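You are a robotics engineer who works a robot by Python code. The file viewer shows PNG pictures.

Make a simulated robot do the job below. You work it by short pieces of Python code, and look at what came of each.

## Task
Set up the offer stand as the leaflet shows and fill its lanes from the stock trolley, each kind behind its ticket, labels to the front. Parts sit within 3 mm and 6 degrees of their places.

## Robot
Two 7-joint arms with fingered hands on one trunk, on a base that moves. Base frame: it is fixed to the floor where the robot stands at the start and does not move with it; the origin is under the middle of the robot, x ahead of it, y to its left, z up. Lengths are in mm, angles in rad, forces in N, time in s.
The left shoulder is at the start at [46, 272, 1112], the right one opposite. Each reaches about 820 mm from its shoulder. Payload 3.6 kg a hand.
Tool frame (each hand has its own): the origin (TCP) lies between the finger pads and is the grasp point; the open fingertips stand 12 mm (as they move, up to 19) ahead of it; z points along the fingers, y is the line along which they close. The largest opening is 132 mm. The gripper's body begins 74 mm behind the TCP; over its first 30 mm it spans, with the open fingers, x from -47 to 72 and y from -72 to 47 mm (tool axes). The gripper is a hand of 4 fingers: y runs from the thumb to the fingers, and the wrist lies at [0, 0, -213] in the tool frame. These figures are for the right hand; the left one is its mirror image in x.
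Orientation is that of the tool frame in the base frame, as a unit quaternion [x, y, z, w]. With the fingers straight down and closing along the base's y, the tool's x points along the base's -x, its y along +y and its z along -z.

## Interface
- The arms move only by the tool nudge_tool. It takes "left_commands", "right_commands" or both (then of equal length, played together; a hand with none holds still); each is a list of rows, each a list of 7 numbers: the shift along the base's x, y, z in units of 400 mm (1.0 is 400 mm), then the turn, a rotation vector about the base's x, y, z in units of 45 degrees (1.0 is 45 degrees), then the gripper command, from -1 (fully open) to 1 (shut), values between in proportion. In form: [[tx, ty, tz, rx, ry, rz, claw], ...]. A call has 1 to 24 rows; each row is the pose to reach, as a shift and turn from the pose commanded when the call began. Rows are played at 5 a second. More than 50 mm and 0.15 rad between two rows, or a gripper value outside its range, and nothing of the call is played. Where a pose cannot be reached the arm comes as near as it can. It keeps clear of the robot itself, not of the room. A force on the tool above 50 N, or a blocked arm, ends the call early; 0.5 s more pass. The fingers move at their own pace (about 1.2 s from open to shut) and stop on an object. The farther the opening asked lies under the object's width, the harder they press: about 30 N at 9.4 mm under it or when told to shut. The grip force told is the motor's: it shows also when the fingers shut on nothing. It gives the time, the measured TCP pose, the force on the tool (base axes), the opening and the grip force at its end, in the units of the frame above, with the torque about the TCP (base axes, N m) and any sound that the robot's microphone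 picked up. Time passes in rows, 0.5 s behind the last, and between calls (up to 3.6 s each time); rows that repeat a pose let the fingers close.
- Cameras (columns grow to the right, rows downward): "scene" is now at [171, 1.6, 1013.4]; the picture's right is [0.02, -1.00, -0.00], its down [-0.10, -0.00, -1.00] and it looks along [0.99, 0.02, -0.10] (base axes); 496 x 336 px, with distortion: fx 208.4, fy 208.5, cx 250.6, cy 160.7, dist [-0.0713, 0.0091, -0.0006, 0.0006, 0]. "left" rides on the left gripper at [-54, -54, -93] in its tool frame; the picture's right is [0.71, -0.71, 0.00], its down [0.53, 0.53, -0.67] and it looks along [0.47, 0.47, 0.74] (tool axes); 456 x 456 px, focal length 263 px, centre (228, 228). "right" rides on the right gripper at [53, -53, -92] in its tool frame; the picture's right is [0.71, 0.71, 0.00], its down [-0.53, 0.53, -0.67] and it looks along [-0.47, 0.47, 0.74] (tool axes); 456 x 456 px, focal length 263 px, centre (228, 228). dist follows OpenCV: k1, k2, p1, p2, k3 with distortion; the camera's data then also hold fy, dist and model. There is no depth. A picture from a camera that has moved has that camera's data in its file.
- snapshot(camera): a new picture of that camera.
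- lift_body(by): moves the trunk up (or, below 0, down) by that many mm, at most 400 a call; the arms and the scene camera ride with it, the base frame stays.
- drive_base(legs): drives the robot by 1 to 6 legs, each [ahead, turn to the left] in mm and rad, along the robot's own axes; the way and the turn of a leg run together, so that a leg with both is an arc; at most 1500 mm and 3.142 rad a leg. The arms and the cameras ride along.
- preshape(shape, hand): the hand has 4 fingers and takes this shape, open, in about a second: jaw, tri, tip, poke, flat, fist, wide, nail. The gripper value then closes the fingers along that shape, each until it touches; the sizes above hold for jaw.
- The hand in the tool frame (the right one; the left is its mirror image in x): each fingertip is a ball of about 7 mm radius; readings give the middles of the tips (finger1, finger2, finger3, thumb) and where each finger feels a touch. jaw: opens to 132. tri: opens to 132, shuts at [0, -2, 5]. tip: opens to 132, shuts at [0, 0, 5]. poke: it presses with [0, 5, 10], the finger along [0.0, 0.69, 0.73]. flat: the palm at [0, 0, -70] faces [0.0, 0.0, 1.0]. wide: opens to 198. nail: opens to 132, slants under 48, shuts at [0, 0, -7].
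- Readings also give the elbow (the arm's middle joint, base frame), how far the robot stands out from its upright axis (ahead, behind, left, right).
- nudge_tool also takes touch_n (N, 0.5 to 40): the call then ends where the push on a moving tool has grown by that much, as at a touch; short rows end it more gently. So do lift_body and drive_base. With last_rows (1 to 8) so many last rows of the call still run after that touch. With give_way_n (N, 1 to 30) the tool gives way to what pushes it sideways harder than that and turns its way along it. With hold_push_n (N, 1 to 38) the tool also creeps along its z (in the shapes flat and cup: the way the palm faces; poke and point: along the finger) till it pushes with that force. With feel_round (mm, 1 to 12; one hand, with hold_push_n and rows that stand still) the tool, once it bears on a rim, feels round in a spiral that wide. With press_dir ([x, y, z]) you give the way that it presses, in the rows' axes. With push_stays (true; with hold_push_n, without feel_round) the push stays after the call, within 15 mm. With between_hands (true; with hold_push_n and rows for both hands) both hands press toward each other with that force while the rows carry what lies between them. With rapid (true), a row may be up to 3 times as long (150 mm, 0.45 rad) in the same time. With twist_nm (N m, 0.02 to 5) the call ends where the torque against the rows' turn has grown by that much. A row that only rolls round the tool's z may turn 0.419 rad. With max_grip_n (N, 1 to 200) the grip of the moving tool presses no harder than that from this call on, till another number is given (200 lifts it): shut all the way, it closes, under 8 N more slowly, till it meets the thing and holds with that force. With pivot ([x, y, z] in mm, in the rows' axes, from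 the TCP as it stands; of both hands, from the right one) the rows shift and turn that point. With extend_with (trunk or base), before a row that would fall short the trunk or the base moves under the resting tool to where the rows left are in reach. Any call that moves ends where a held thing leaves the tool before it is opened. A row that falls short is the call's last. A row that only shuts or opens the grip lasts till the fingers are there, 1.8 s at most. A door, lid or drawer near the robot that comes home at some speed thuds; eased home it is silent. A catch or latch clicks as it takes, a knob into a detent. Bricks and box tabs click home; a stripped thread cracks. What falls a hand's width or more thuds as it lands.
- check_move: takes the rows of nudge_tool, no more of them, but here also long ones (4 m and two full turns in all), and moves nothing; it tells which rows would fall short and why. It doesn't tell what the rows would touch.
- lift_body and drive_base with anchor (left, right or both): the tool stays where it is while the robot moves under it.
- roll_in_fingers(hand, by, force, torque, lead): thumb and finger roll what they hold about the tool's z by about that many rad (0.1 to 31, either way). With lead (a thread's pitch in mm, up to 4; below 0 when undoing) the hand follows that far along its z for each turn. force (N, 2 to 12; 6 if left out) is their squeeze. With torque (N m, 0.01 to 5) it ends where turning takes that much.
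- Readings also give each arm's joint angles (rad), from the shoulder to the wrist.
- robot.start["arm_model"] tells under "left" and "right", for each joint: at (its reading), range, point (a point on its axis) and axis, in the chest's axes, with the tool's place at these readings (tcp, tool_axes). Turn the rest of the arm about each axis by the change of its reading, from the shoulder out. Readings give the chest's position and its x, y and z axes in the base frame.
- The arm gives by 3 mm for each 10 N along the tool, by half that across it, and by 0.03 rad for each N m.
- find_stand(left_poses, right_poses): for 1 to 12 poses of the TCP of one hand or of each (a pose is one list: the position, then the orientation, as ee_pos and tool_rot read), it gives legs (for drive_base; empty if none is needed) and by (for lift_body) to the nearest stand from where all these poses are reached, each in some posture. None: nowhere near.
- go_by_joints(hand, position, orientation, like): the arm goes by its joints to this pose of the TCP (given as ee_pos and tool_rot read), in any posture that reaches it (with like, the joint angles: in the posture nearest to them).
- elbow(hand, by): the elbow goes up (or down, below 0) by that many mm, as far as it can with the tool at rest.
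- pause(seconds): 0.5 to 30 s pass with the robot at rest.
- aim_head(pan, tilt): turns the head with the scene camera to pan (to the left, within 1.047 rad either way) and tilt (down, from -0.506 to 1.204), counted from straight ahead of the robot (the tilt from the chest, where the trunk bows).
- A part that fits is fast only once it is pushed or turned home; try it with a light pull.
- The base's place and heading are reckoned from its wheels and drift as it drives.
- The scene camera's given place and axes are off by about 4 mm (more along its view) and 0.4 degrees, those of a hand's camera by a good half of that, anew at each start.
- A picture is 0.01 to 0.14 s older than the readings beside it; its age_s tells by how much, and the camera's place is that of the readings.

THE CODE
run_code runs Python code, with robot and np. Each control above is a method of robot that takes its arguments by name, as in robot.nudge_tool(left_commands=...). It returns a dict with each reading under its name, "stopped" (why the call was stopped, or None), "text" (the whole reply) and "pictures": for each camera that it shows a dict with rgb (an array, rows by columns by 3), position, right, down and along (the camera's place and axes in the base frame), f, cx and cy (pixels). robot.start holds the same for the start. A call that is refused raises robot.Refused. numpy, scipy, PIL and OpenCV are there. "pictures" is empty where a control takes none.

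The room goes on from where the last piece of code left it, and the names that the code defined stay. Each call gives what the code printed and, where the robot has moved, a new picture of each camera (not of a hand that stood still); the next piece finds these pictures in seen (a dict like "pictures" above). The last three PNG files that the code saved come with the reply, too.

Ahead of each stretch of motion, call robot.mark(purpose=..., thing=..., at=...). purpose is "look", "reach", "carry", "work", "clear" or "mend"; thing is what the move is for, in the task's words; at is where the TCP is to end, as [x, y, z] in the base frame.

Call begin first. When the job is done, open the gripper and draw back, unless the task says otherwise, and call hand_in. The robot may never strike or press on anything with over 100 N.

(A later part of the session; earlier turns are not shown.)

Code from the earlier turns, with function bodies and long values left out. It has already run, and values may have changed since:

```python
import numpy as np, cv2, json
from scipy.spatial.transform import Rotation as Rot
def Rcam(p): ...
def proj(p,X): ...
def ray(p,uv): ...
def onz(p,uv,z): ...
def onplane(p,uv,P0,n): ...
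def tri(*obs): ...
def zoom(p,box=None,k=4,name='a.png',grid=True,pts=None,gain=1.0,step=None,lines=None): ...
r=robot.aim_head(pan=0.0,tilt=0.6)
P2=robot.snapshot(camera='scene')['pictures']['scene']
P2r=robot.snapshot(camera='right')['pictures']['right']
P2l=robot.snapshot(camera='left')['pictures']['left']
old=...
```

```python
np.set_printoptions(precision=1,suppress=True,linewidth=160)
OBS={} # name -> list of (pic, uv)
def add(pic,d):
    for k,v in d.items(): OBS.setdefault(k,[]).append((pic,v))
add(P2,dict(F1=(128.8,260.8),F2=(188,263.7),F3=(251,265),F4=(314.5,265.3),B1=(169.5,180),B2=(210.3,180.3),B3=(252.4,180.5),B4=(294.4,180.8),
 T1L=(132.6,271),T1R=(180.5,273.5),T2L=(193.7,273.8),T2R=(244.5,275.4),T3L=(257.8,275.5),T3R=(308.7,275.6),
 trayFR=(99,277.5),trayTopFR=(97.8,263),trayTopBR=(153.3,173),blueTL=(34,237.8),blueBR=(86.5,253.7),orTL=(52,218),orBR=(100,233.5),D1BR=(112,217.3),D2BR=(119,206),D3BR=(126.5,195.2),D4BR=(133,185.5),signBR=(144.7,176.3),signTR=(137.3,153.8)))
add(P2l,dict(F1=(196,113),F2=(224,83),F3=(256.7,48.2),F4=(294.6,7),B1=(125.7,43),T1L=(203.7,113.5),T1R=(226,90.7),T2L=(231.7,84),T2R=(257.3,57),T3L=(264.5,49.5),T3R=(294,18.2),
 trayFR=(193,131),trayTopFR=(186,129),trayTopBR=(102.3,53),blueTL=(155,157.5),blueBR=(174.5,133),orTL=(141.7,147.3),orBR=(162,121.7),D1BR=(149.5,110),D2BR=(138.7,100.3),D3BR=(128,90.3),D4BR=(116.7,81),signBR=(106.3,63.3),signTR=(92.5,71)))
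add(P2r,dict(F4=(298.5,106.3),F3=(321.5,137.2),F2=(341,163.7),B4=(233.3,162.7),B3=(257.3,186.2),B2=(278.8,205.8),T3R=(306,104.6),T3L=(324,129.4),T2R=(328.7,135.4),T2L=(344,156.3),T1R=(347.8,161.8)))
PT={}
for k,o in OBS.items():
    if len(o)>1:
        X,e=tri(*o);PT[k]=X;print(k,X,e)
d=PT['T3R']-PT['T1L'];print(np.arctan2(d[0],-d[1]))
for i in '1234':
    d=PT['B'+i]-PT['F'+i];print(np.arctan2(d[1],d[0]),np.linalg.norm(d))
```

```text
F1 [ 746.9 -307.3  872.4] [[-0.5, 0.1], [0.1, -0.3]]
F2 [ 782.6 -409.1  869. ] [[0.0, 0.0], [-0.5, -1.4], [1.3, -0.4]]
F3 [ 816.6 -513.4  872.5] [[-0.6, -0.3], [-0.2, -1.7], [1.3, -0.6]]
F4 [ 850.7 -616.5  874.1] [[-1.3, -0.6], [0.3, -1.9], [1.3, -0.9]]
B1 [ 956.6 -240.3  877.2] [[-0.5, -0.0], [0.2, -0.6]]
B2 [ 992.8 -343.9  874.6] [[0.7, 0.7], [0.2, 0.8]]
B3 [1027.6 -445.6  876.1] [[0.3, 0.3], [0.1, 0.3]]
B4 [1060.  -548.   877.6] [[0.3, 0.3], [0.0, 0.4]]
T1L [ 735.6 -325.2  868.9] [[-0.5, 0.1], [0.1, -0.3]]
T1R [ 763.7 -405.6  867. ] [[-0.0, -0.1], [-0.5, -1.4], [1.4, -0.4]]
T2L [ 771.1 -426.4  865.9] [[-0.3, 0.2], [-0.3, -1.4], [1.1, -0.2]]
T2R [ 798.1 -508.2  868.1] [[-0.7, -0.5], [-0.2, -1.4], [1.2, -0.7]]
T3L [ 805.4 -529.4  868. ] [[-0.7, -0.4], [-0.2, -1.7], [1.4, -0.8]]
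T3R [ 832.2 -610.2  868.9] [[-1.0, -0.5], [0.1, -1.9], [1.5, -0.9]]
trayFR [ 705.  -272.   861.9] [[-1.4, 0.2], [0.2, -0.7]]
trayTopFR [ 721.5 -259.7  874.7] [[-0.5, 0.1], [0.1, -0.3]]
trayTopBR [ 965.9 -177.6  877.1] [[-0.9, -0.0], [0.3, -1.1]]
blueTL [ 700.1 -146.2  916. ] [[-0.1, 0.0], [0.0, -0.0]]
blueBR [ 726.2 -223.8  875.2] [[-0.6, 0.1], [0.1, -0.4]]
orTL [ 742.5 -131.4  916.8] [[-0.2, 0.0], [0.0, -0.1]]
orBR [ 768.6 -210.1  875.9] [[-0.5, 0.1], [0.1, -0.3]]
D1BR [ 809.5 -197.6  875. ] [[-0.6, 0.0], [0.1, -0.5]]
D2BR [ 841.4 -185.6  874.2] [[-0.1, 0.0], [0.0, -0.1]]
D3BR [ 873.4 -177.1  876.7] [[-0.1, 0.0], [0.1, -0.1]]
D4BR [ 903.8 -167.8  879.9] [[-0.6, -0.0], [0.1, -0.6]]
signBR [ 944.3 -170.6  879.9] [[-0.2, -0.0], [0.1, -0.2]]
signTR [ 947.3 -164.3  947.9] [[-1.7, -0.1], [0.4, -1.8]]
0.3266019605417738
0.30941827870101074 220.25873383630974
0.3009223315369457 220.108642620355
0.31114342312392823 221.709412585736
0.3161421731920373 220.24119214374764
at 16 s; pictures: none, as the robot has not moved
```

```python
from scipy.optimize import least_squares
AM=robot.start['arm_model']
def fk(side,q,all_=False):
    m=AM[side];R=np.eye(3);t=np.zeros(3);pts=[]
    for i in range(7):
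        p=np.array(m['point'][i]);ax=np.array(m['axis'][i]);ax=ax/np.linalg.norm(ax)
        pts.append(R@p+t)
        Ri=Rot.from_rotvec(ax*(q[i]-m['at'][i])).as_matrix()
        t=R@(p-Ri@p)+t;R=R@Ri
    P=R@np.array(m['tcp'])+t;Rt=R@np.array(m['tool_axes']).T
    return (P,Rt,np.array(pts)) if all_ else (P,Rt)
LAST=r
def chest(rd=None):
    rd=rd or LAST
    return np.array(rd['chest position']),np.array(rd['chest axes']).T
for side in('left','right'):
    c,C=chest();P,Rt=fk(side,LAST[side+'_joint angles'])
    print(side,c+C@P,LAST[side+'_ee_pos'],Rot.from_matrix(C@Rt).as_quat().round(3).tolist(),LAST[side+'_tool_rot'])
    print((c+C.T@P))
```

```text
left [ 863.4 -461.5 1533.9] [863.3, -460.7, 1532.0] [-0.169, 0.986, -0.0, -0.0] [-0.17, 0.985, -0.001, 0.0]
[ 885.4 -737.7 1535.7]
right [ 951.9 -809.3 1458.6] [952.2, -808.5, 1455.8] [-0.169, 0.986, 0.001, 0.0] [-0.169, 0.986, 0.001, -0.001]
[  736.5 -1064.1  1460. ]
at 16 s; pictures: none, as the robot has not moved
```

```python
TH=0.32
OW=np.array([747.,-307.,0])
def setW(th,o):
    global TH,OW,RW
    TH=th;OW=np.array(o,float);RW=Rot.from_euler('z',th).as_matrix()
setW(TH,OW)
def W(a,l=None,z=None):
    v=np.array([a,l,z],float) if l is not None else np.array(a,float)
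    return OW+v@RW.T
def toW(X): return (np.array(X,float)-OW)@RW
def RT(yaw=0,tilt=0,tdir=0):
    # tool down; yaw(deg)=direction of tool y from the a axis; then tilt the tool z toward direction tdir(deg from a)
    y=np.array([np.cos(np.radians(yaw)),np.sin(np.radians(yaw)),0]);z=np.array([0,0,-1.]);R=np.c_[np.cross(y,z),y,z]
    d=np.array([np.cos(np.radians(tdir)),np.sin(np.radians(tdir)),0])
    return RW@Rot.from_rotvec(np.cross(z,d)*np.radians(tilt)).as_matrix()@R
def ik(side,P,R,q0=None,ch=None,n=1,w=0.02):
    c,C=ch or chest();Pc=C.T@(P-c);Rc=C.T@R
    rg=np.array(AM[side]['range']);best=None
    rs=np.random.RandomState(0)
    for k in range(n):
        qq=np.array(q0 if (q0 is not None and k==0) else (LAST[side+'_joint angles'] if k==0 else rs.uniform(rg[:,0],rg[:,1])),float)
        qq=np.clip(qq,rg[:,0]+.02,rg[:,1]-.02)
        def f(q):
            p,Rt=fk(side,q);return np.r_[p-Pc,200*Rot.from_matrix(Rt@Rc.T).as_rotvec(),w*(q-qq)]
        s=least_squares(f,qq,bounds=(rg[:,0]+.01,rg[:,1]-.01),max_nfev=60)
        e=np.linalg.norm(s.fun[:6])
        if best is None or e<best[0]: best=(e,s.x)
        if e<0.5: break
    return best
for k,v in PT.items(): print(k,toW(v))
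c,C=chest();print('chest',toW(c),'shoulders',toW(c+C@AM['left']['point'][1]),toW(c+C@AM['right']['point'][1]))
print('hands',toW(LAST['left_ee_pos']),toW(LAST['right_ee_pos']))
def pose(side,rd=None):
    rd=rd or LAST
    return np.array(rd[side+'_ee_pos'],float),Rot.from_quat(rd[side+'_tool_rot']).as_matrix()
CMD={s:pose(s) for s in('left','right')}
GR={'left':-1.,'right':-1.}
def row(side,P,R,g):
    P0_,R0=CMD[side]
    return [*((P-P0_)/400),*(Rot.from_matrix(R@R0.T).as_rotvec()/(np.pi/4)),float(g)]
def chk(side,poses):
    rows=[row(side,P,R,GR[side]) for P,R in poses]
    return robot.check_move(**{side+'_commands':rows})['text']
for nm,ps in [('A',[(W(85,190,1100),RT(0,0)),(W(85,190,925),RT(0,0)),(W(85,190,1020),RT(0,0)),(W(110,0,1020),RT(-90,0)),(W(110,0,910),RT(-90,0)),(W(110,-326,950),RT(-90,0))]),
 ('B',[(W(85,190,1100),RT(180,0)),(W(85,190,925),RT(180,0)),(W(85,190,1020),RT(180,0)),(W(110,0,1020),RT(90,0)),(W(110,0,910),RT(90,0)),(W(110,-326,950),RT(90,0))])]:
    print(nm,chk('left',ps))
    q=None
    for P,R in ps:
        e,q=ik('left',P,R,q);print(round(e,1),q.round(2).tolist())
```

```text
F1 [ -0.2  -0.3 872.4]
F2 [   1.7 -108.1  869. ]
F3 [   1.1 -217.8  872.5]
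F4 [   1.  -326.4  874.1]
B1 [219.9  -2.6 877.2]
B2 [ 221.7 -112.3  874.6]
B3 [ 222.8 -219.8  876.1]
B4 [ 221.3 -327.2  877.6]
T1L [-16.5 -13.7 868.9]
T1R [-15.2 -98.8 867. ]
T2L [ -14.7 -120.9  865.9]
T2R [ -14.8 -207.   868.1]
T3L [ -14.6 -229.5  868. ]
T3R [ -14.5 -314.7  868.9]
trayFR [-28.9  46.4 861.9]
trayTopFR [ -9.3  52.9 874.7]
trayTopBR [248.5  54.  877.1]
blueTL [  6.  167.4 916. ]
blueBR [  6.5  85.5 875.2]
orTL [ 51.  168.1 916.8]
orBR [ 51.   85.1 875.9]
D1BR [ 93.8  84.2 875. ]
D2BR [127.8  85.5 874.2]
D3BR [160.8  83.5 876.7]
D4BR [192.7  82.8 879.9]
signBR [230.2  67.4 879.9]
signTR [235.   72.5 947.9]
chest [-352.9 -225.6 1326.8] shoulders [-328.1   46.7 1363.5] [-313.  -497.8 1359.5]
hands [  62.  -182.5 1532. ] [  37.  -540.6 1455.8]
A left hand would fall short: row 6 (row 6: the arm would meet the robot's body; short by 56.0 mm and 0.0 rad; the last pose is in reach with the trunk moved by -150.0 mm; with extend_with the robot looks for a place from which the rows are in reach)
left fingertips at the last pose, as now bent (base frame): [[884.0, -605.0, 947.0], [976.0, -652.0, 947.0], [1023.0, -560.0, 947.0], [931.0, -513.0, 947.0]]
0.0 [1.85, 1.33, -2.2, 1.75, -1.21, 1.0, -2.63]
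0.0 [1.46, 1.06, -2.21, 1.52, -1.3, 0.66, -2.6]
0.0 [1.57, 1.26, -2.05, 1.69, -1.35, 0.91, -2.57]
50.7 [2.02, 0.58, -2.56, 1.92, -1.74, 0.34, -2.99]
38.7 [1.74, 0.46, -2.56, 1.67, -1.79, 0.29, -2.99]
62.1 [1.66, -0.04, -1.96, 1.16, -1.57, 0.84, -2.99]
B left hand would fall short: row 6 (row 6: the arm would meet the robot's body; short by 40.0 mm and 0.0 rad; the last pose is in reach with the trunk moved by -150.0 mm; with extend_with the robot looks for a place from which the rows are in reach)
left fingertips at the last pose, as now bent (base frame): [[1023.0, -560.0, 947.0], [931.0, -513.0, 947.0], [884.0, -605.0, 947.0], [976.0, -652.0, 947.0]]
0.0 [1.92, 1.29, -2.31, 1.75, -1.15, 0.95, 0.48]
0.0 [1.51, 1.03, -2.3, 1.52, -1.22, 0.6, 0.52]
0.0 [1.64, 1.24, -2.16, 1.69, -1.3, 0.85, 0.55]
0.0 [1.56, 0.87, -1.84, 1.67, -1.46, 1.03, -0.54]
0.0 [1.35, 0.71, -1.88, 1.46, -1.58, 0.9, -0.56]
0.0 [1.46, -0.31, -1.67, 0.37, -1.4, 1.22, -0.65]
at 16 s; pictures: scene
```

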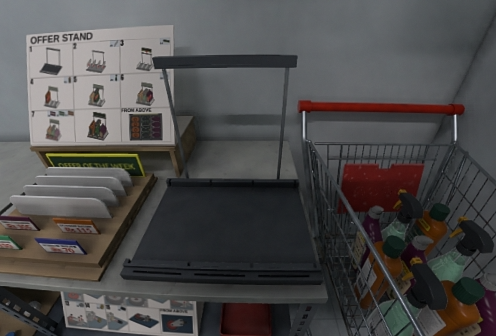

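```python
zoom(P2l,(0,0,140,180),8,'a.png',gain=1.1)
zoom(P2r,(225,200,345,330),10,'b.png',gain=1.3)
zoom(P2,(100,15,310,190),7,'c.png',gain=1.4)
```

```text
at 16 s; pictures: a.png, b.png, c.png
```

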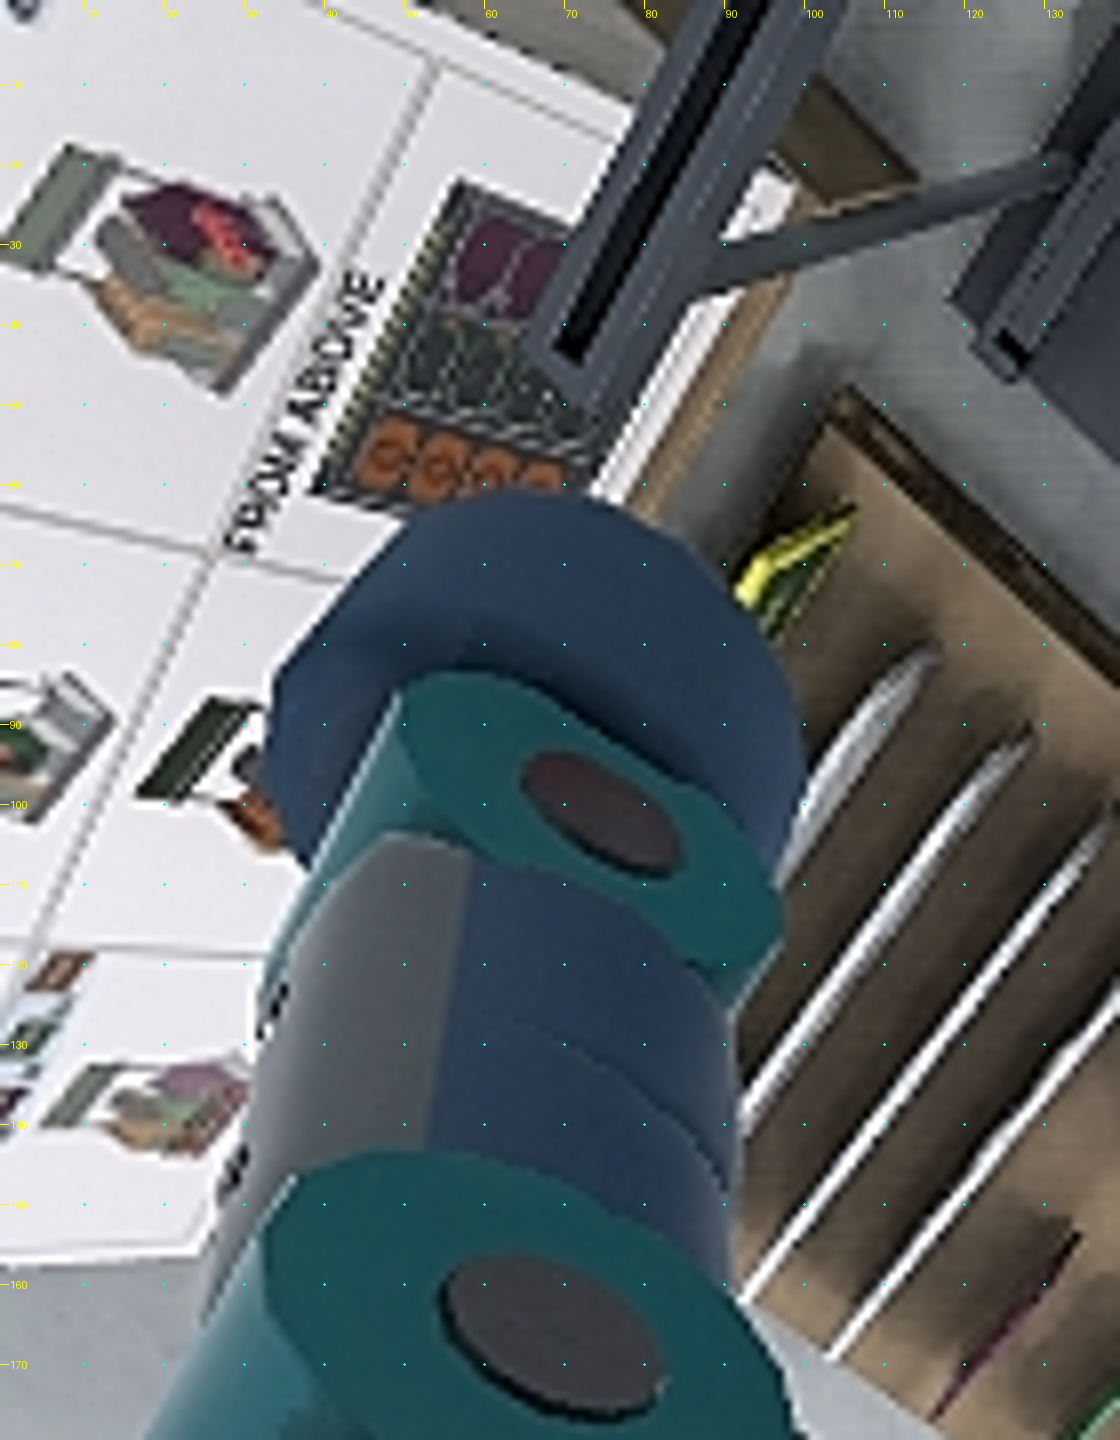

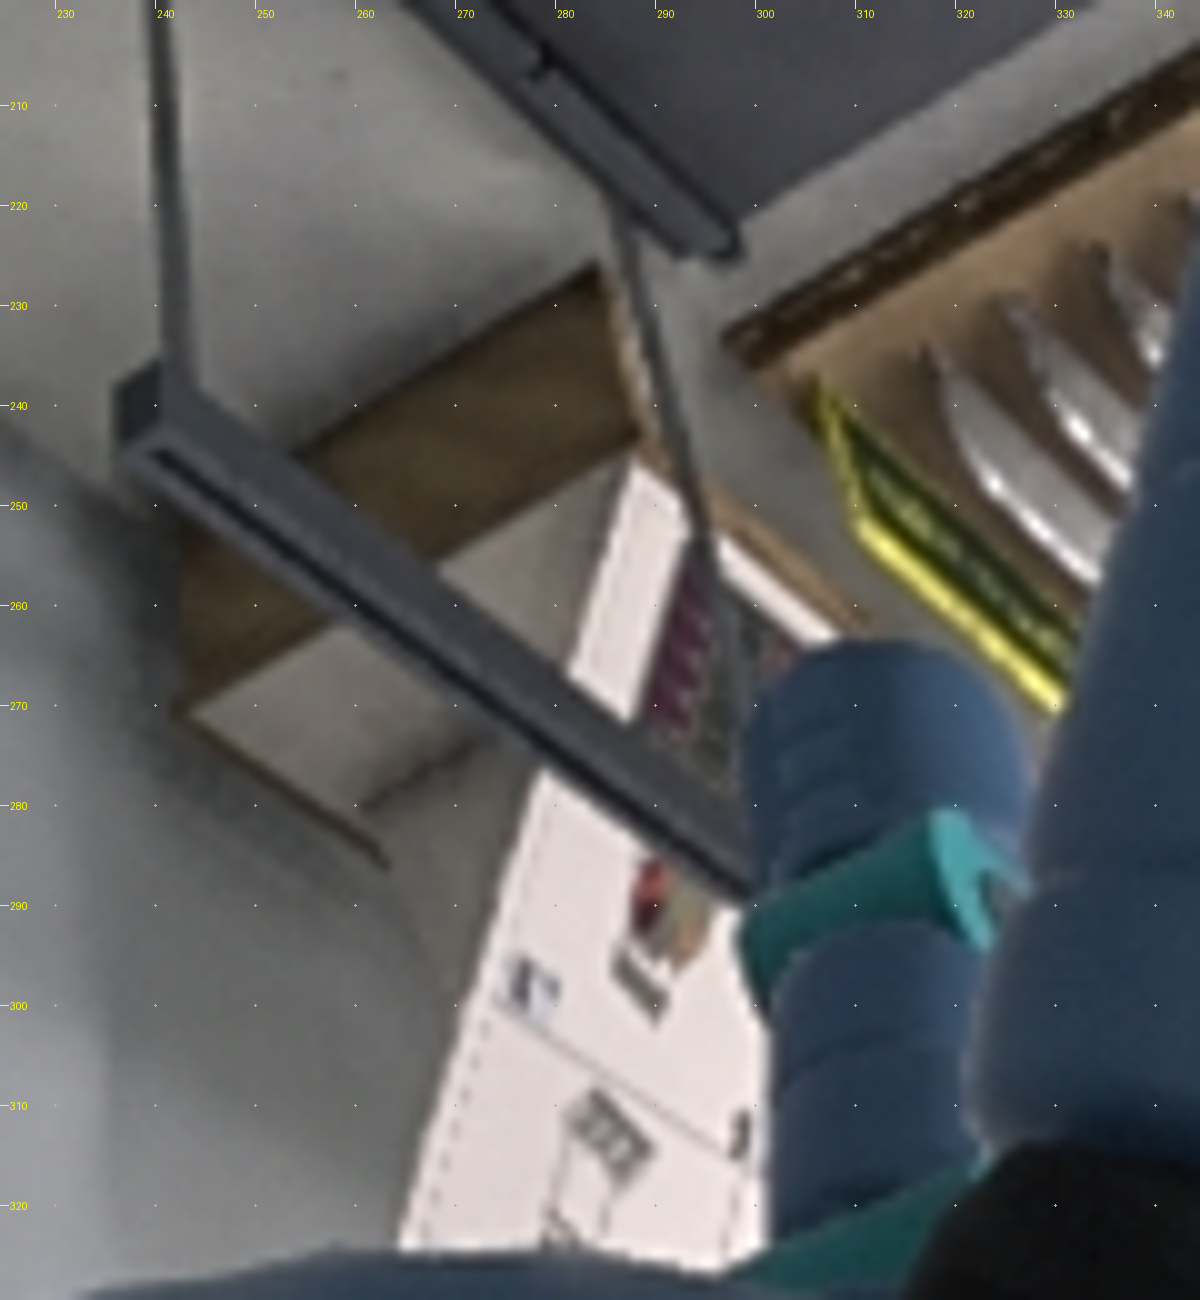

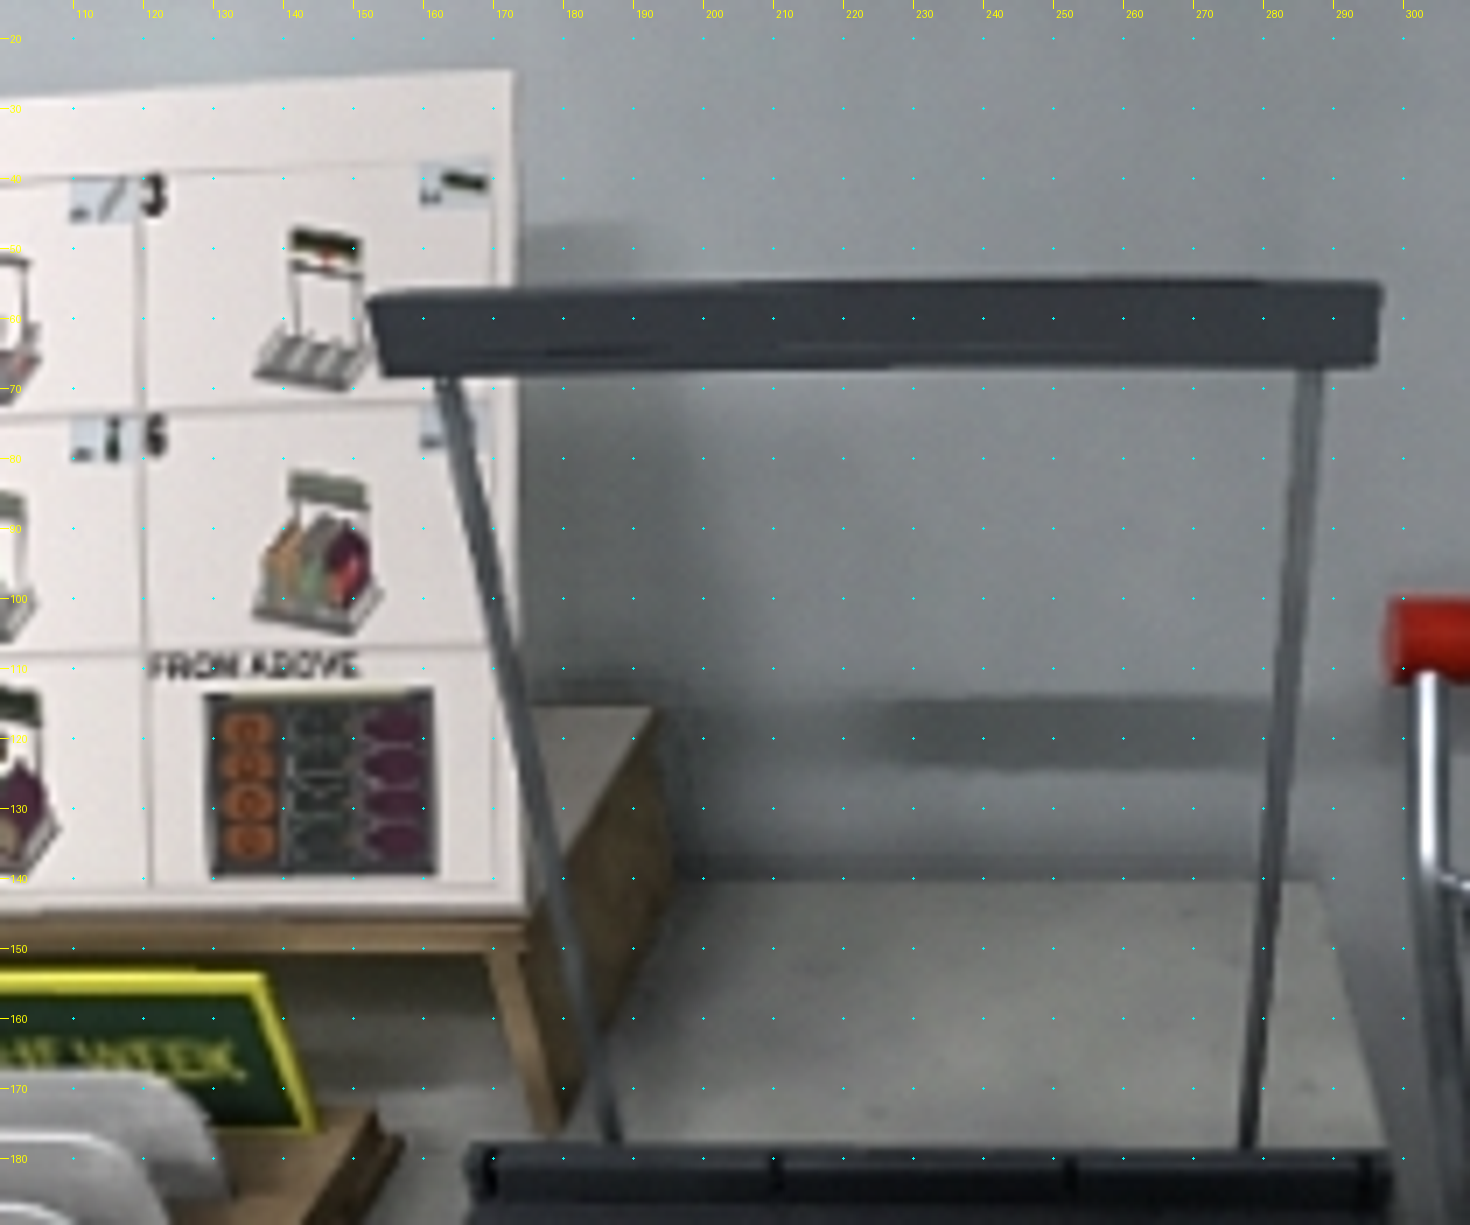

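```python
add(P2,dict(leafBR=(174.5,144.5),riserLegBR=(179.5,176),riserTR=(174.8,147),panTR=(161.5,113),panTL=(129,113.5),barRtop=(297,56.5),barLtop=(152,57.5),riserBackR=(193,115.5),leafTR=(173,24.5)))
add(P2l,dict(leafBR=(98.5,22.8),riserLegBR=(114.5,22),panTR=(56.8,22),panTL=(37.8,61),barLtop=(73,50.5)))
add(P2r,dict(leafBR=(287.8,245.7),riserLegBR=(284.3,225.5),riserTR=(288.5,243.5),barRtop=(241,240.8),riserBackR=(241,271),signTR=(310,251.5),signBR=(306,237)))
for k in ['leafBR','riserLegBR','riserTR','panTR','panTL','barRtop','barLtop','riserBackR','signTR','signBR']:
    X,e=tri(*OBS[k]);PT[k]=X;print(k,toW(X),e)
from scipy.spatial.transform import Slerp
def path(side,wps,v=42,w=0.135,blend=60,g0=None,start=None,ease=True):
    """wps: list of (P,R,g); returns list of (P,R,g) samples"""
    P0_,R0=start or CMD[side]
    pts=[(P0_,R0,GR[side] if g0 is None else g0)]+list(wps)
    Ps=np.array([p[0] for p in pts]);n=len(pts)
    gs=[]
    for p in pts: gs.append(gs[-1] if p[2] is None else p[2])
    ts=np.linspace(0,n-1,200*(n-1)+1)
    X=np.array([np.interp(ts,range(n),Ps[:,i]) for i in range(3)]).T
    bl=blend if np.ndim(blend) else [blend]*(n-2)
    for i in range(1,n-1):
        d0=np.linalg.norm(Ps[i]-Ps[i-1]);d1=np.linalg.norm(Ps[i+1]-Ps[i])
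        if d0<1 or d1<1 or bl[i-1]<=0: continue
        f0=min(.5,bl[i-1]/d0);f1=min(.5,bl[i-1]/d1)
        A=Ps[i]+(Ps[i-1]-Ps[i])*f0;B=Ps[i]+(Ps[i+1]-Ps[i])*f1
        m=(ts>=i-f0)&(ts<=i+f1);u=np.interp(ts[m],[i-f0,i,i+f1],[0,.5,1])[:,None]
        X[m]=(1-u)**2*A+2*u*(1-u)*Ps[i]+u*u*B
    sl=Slerp(range(n),Rot.from_matrix([p[1] for p in pts]));Rs=sl(ts)
    dp=np.linalg.norm(np.diff(X,axis=0),axis=1);dr=(Rs[1:]*Rs[:-1].inv()).magnitude()
    vv=np.repeat(v,200) if np.ndim(v) else v
    cost=np.r_[0,np.cumsum(np.maximum(dp/vv,dr/w)+1e-9)];T=cost[-1]
    if ease and T>1.5:
        N=int(np.ceil(T+1.0));wt=np.ones(N);wt[0]=wt[-1]=.5
    else: N=max(1,int(np.ceil(T-1e-3)));wt=np.ones(N)
    cs=np.cumsum(wt)/wt.sum()*T;tt=np.clip(np.interp(cs,cost,ts),0,n-1)
    return [(np.array([np.interp(t,ts,X[:,i]) for i in range(3)]),sl(t).as_matrix(),float(np.interp(t,range(n),gs))) for t in tt]
PICS={}
LOG=[]
def upd(rd):
    global LAST
    LAST=rd;LOG.append({k:v for k,v in rd.items() if k!='pictures'})
    for c,p in rd.get('pictures',{}).items():
        p=dict(p);p['cam']=c;p['rd']=LOG[-1];PICS[c]=p
def sync(side=None):
    for s in ([side] if side else('left','right')): CMD[s]=pose(s)
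def rep(side):
    P,R=pose(side);Pc,Rc=CMD[side]
    print(side,'t',LAST['clock'],'W',toW(P),'err',(P-Pc)@RW,'rot',np.round(Rot.from_matrix(R@Rc.T).as_rotvec()@RW,3).tolist(),'F',np.array(LAST[side+'_contact_force'])@RW,'T',np.round(np.array(LAST[side+'_ft_torque'])@RW,2).tolist(),'w',LAST[side+'_grip_width'],'gf',LAST[side+'_grasp_force'],'stop',LAST['stopped'])
    print('   q',LAST[side+'_joint angles'],'elbow',toW(LAST[side+'_elbow']))
    std=('clock','left_','right_','trunk travel','robot x','stands out','chest ','head pan')
    for ln in LAST['text'].split('\n'):
        if not ln.startswith(std) or 'touch' in ln: print('   !',ln)
def play(side,sm,hold=0,**kw):
    sm=list(sm)+[sm[-1]]*hold
    nc=int(np.ceil(len(sm)/24));per=int(np.ceil(len(sm)/nc))
    for i in range(0,len(sm),per):
        ch=sm[i:i+per]
        rd=robot.nudge_tool(**{side+'_commands':[row(side,*x) for x in ch]},**kw);upd(rd)
        GR[side]=ch[-1][2]
        if rd['stopped']:
            sync(side);rep(side);return False
        CMD[side]=(ch[-1][0],ch[-1][1])
        if np.linalg.norm(pose(side)[0]-CMD[side][0])>15 and not kw:
            rep(side);print('FELL SHORT');sync(side);return False
    rep(side);return True
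def test(side,sm):
    k=max(1,int(np.ceil(len(sm)/24)));s=sm[::-1][::k][::-1]
    t=robot.check_move(**{side+'_commands':[row(side,*x) for x in s]})['text'];print(len(sm),'rows:',t.split('\n')[0]);return t
def snap(c):
    p=dict(robot.snapshot(camera=c)['pictures'][c]);p['cam']=c;p['rd']=LOG[-1] if LOG else None;PICS[c]=p;return p
def gw(w): return 1-2*w/132
upd(LAST)
```

```text
leafBR [267.4 -17.9 954.3] [[-0.1, 0.5], [-0.3, -2.1], [0.9, 0.4]]
riserLegBR [265.  -12.4 852.8] [[0.1, 0.5], [-0.4, -1.8], [0.8, 0.4]]
riserTR [264.  -20.5 949. ] [[0.6, 0.5], [0.3, 0.5]]
panTR [ 301.8   12.7 1027.7] [[-0.3, -0.0], [0.1, -0.5]]
panTL [ 302.6  100.  1026.9] [[-0.3, -0.1], [0.1, -0.5]]
barRtop [ 229.7 -301.1 1164.9] [[0.8, 0.9], [0.4, 1.0]]
barLtop [ 228.8  -28.8 1166.7] [[-0.3, -0.1], [0.1, -0.3]]
riserBackR [471.5 -18.1 947.8] [[1.1, 1.0], [0.6, 1.2]]
signTR [237.2  72.7 942.7] [[-0.7, 1.1], [0.3, -3.0], [1.1, 1.3]]
signBR [232.8  68.  875.4] [[0.5, 0.7], [-0.4, -1.3], [0.9, 0.6]]
at 16 s; pictures: none, as the robot has not moved
```

```python
robot.mark(purpose="reach",thing="divider",at=(pose('left')[0]-[0,0,110]).tolist())
upd(robot.lift_body(by=-110));sync();rep('left');rep('right')
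print(LAST['chest position'],LAST['robot x, y, heading'])
Pl,Rl=CMD['left']
sm=path('left',[(W(100,-40,1340),RT(195,5),-1),(W(215,120,1150),RT(315,20),-1)],v=45,w=0.145,blend=100)
test('left',sm)
q=None
for P,R,g in sm[::4]+sm[-1:]:
    e,q=ik('left',P,R,q);print(round(e,1),q.round(2).tolist())
```

```text
left t 18.3 W [  62.  -182.2 1423. ] err [0. 0. 0.] rot [0.0, 0.0, 0.0] F [1.1 0.2 1.2] T [0.0, -0.02, -0.02] w 131.8 gf 0.1 stop None
   q [2.545, 0.365, -1.976, 0.579, -0.466, 2.014, -0.838] elbow [-135.4  -30.  1489.8]
right t 18.3 W [  37.9 -540.5 1346.7] err [0. 0. 0.] rot [0.0, 0.0, 0.0] F [-0.2  0.4 -0.6] T [0.02, -0.01, -0.01] w 131.9 gf 0.0 stop None
   q [2.173, 1.342, -1.433, 1.552, -0.962, 2.011, 2.356] elbow [-160.4 -706.9 1424.9]
[483.7, -630.6, 1216.0] [478.9, -633.2, 0.337]
29 rows: left hand would fall short: row 13, 14, 15 (row 13: joint 7 at its end (1 is at the shoulder); short by 4.0 mm and 0.663 rad; another posture of the arm reaches the last pose; with extend_with the robot looks for a place from which the rows are in reach)
0.0 [2.55, 0.4, -1.99, 0.64, -0.46, 1.98, -0.77]
0.0 [2.59, 0.58, -2.08, 0.96, -0.45, 1.78, -0.24]
0.0 [2.6, 0.71, -2.15, 1.15, -0.49, 1.65, 0.28]
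0.0 [2.59, 0.79, -2.22, 1.28, -0.55, 1.54, 0.79]
0.0 [2.55, 0.91, -2.29, 1.41, -0.6, 1.36, 1.28]
0.0 [2.5, 0.98, -2.39, 1.49, -0.66, 1.14, 1.76]
0.0 [2.44, 0.98, -2.53, 1.52, -0.68, 0.92, 2.24]
0.0 [2.33, 0.97, -2.56, 1.49, -0.76, 0.8, 2.72]
0.0 [2.33, 0.97, -2.55, 1.49, -0.77, 0.8, 2.72]
at 18 s; pictures: scene, right, left
```

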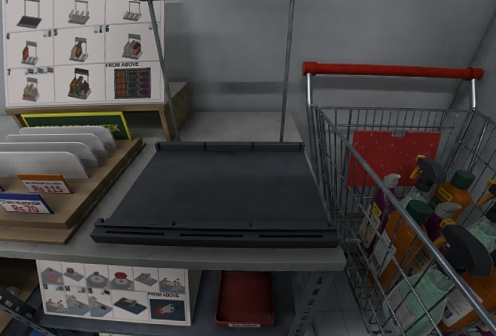

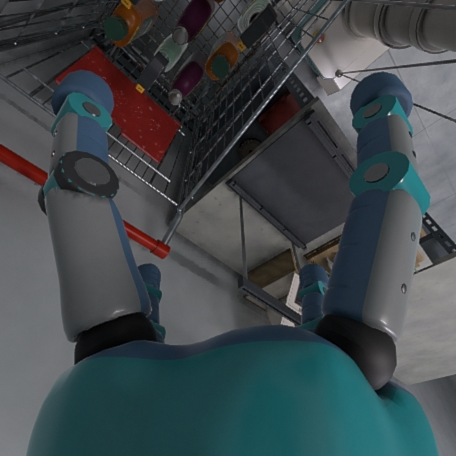

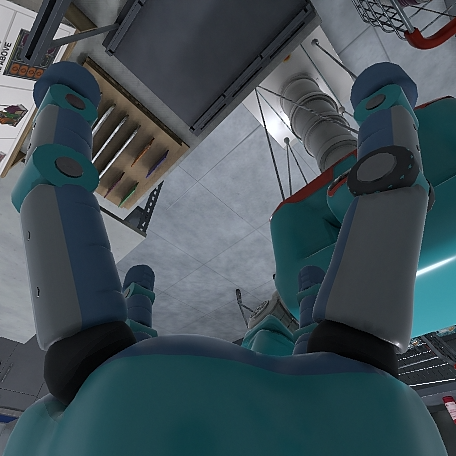

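```python
def rows_of(side,sm):
    out=[];prev=np.zeros(3)
    for x in sm:
        r_=row(side,*x);v=np.array(r_[3:6])*np.pi/4;n=np.linalg.norm(v)
        if n>1e-6:
            c=[v,v-2*np.pi*v/n,v+2*np.pi*v/n];v=min(c,key=lambda u:np.linalg.norm(u-prev))
        prev=v;r_[3:6]=list(v/(np.pi/4));out.append([float(a) for a in r_])
    return out
def test(side,sm):
    k=max(1,int(np.ceil(len(sm)/24)));R_=rows_of(side,sm)[::-1][::k][::-1]
    t=robot.check_move(**{side+'_commands':R_})['text'];print(len(sm),'rows:',t.split('\n')[0]);return t
test('left',sm)
sm2=path('left',[(W(100,-40,1340),RT(195,5),-1),(W(215,120,1150),RT(315,20),-1),(W(94,197,1000),RT(315,0),-1),(W(94,197,905),RT(315,0),-1),(W(94,197,1000),RT(315,0),-1),(W(110,0,1000),RT(225,0),-1),(W(110,0,905),RT(225,0),-1),(W(110,-327,905),RT(225,0),-1)],v=45,w=0.145,blend=0)
test('left',sm2)
```

```text
29 rows: every row is in reach
58 rows: left hand would fall short: row 20 (row 20: the arm would meet the robot's body; short by 30.0 mm and 0.0 rad; the last pose is in reach with the trunk moved by -100.0 mm; with extend_with the robot looks for a place from which the rows are in reach)
at 18 s; pictures: scene
```

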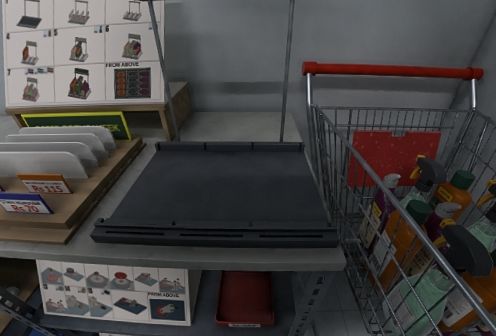

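```python
P3=snap('scene');P3l=snap('left');P3r=snap('right')
robot.mark(purpose="look",thing="leaflet",at=W(215,120,1150).tolist())
play('left',sm)
L1=snap('left')
zoom(L1['rgb'][::-1,::-1],None,3,'a.png',grid=False)
```

```text
left t 25.8 W [ 215.9  118.9 1152.4] err [ 0.9 -1.1  2.4] rot [-0.004, 0.001, -0.003] F [-0.6  0.1  0.4] T [-0.03, -0.03, 0.03] w 131.8 gf 0.1 stop None
   q [2.229, 1.082, -2.321, 1.499, -0.988, 0.916, 2.84] elbow [-123.   210.  1429.4]
   ! left joints allow a turn about the tool's z of: [5.934, -0.175]
at 26 s; pictures: scene, left, a.png
```

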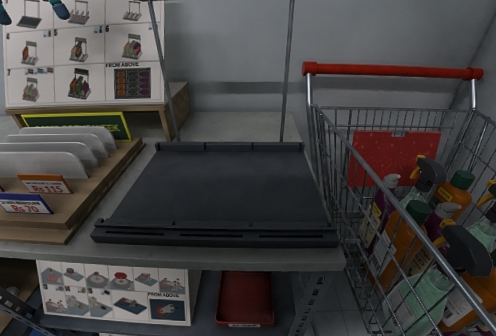

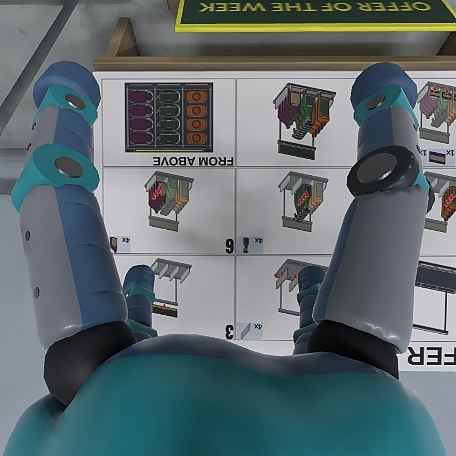

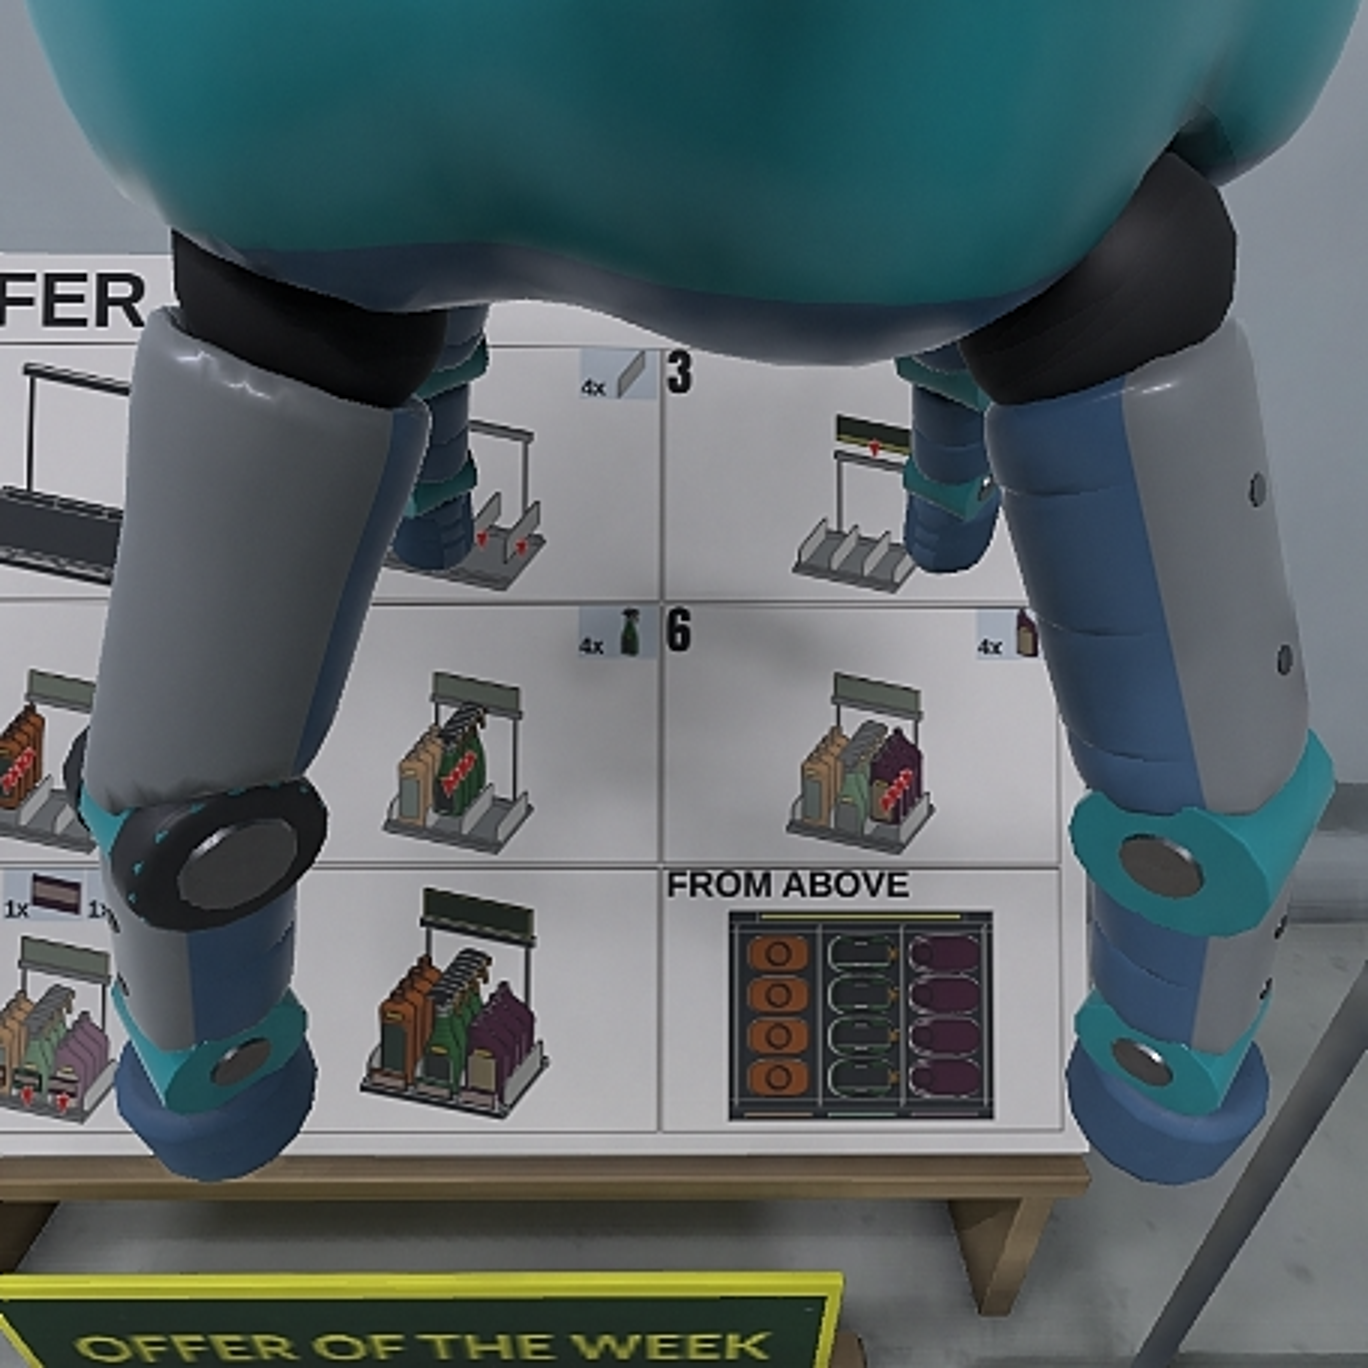

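```python
F=L1['rgb'][::-1,::-1].copy()
zoom(F,(235,295,340,380),14,'a.png',gain=1.9,step=10)
zoom(F,(110,288,195,380),14,'b.png',gain=1.7,grid=False)
zoom(F,(120,110,350,292),6,'c.png',gain=1.5,grid=False)
```

```text
at 26 s; pictures: a.png, b.png, c.png
```

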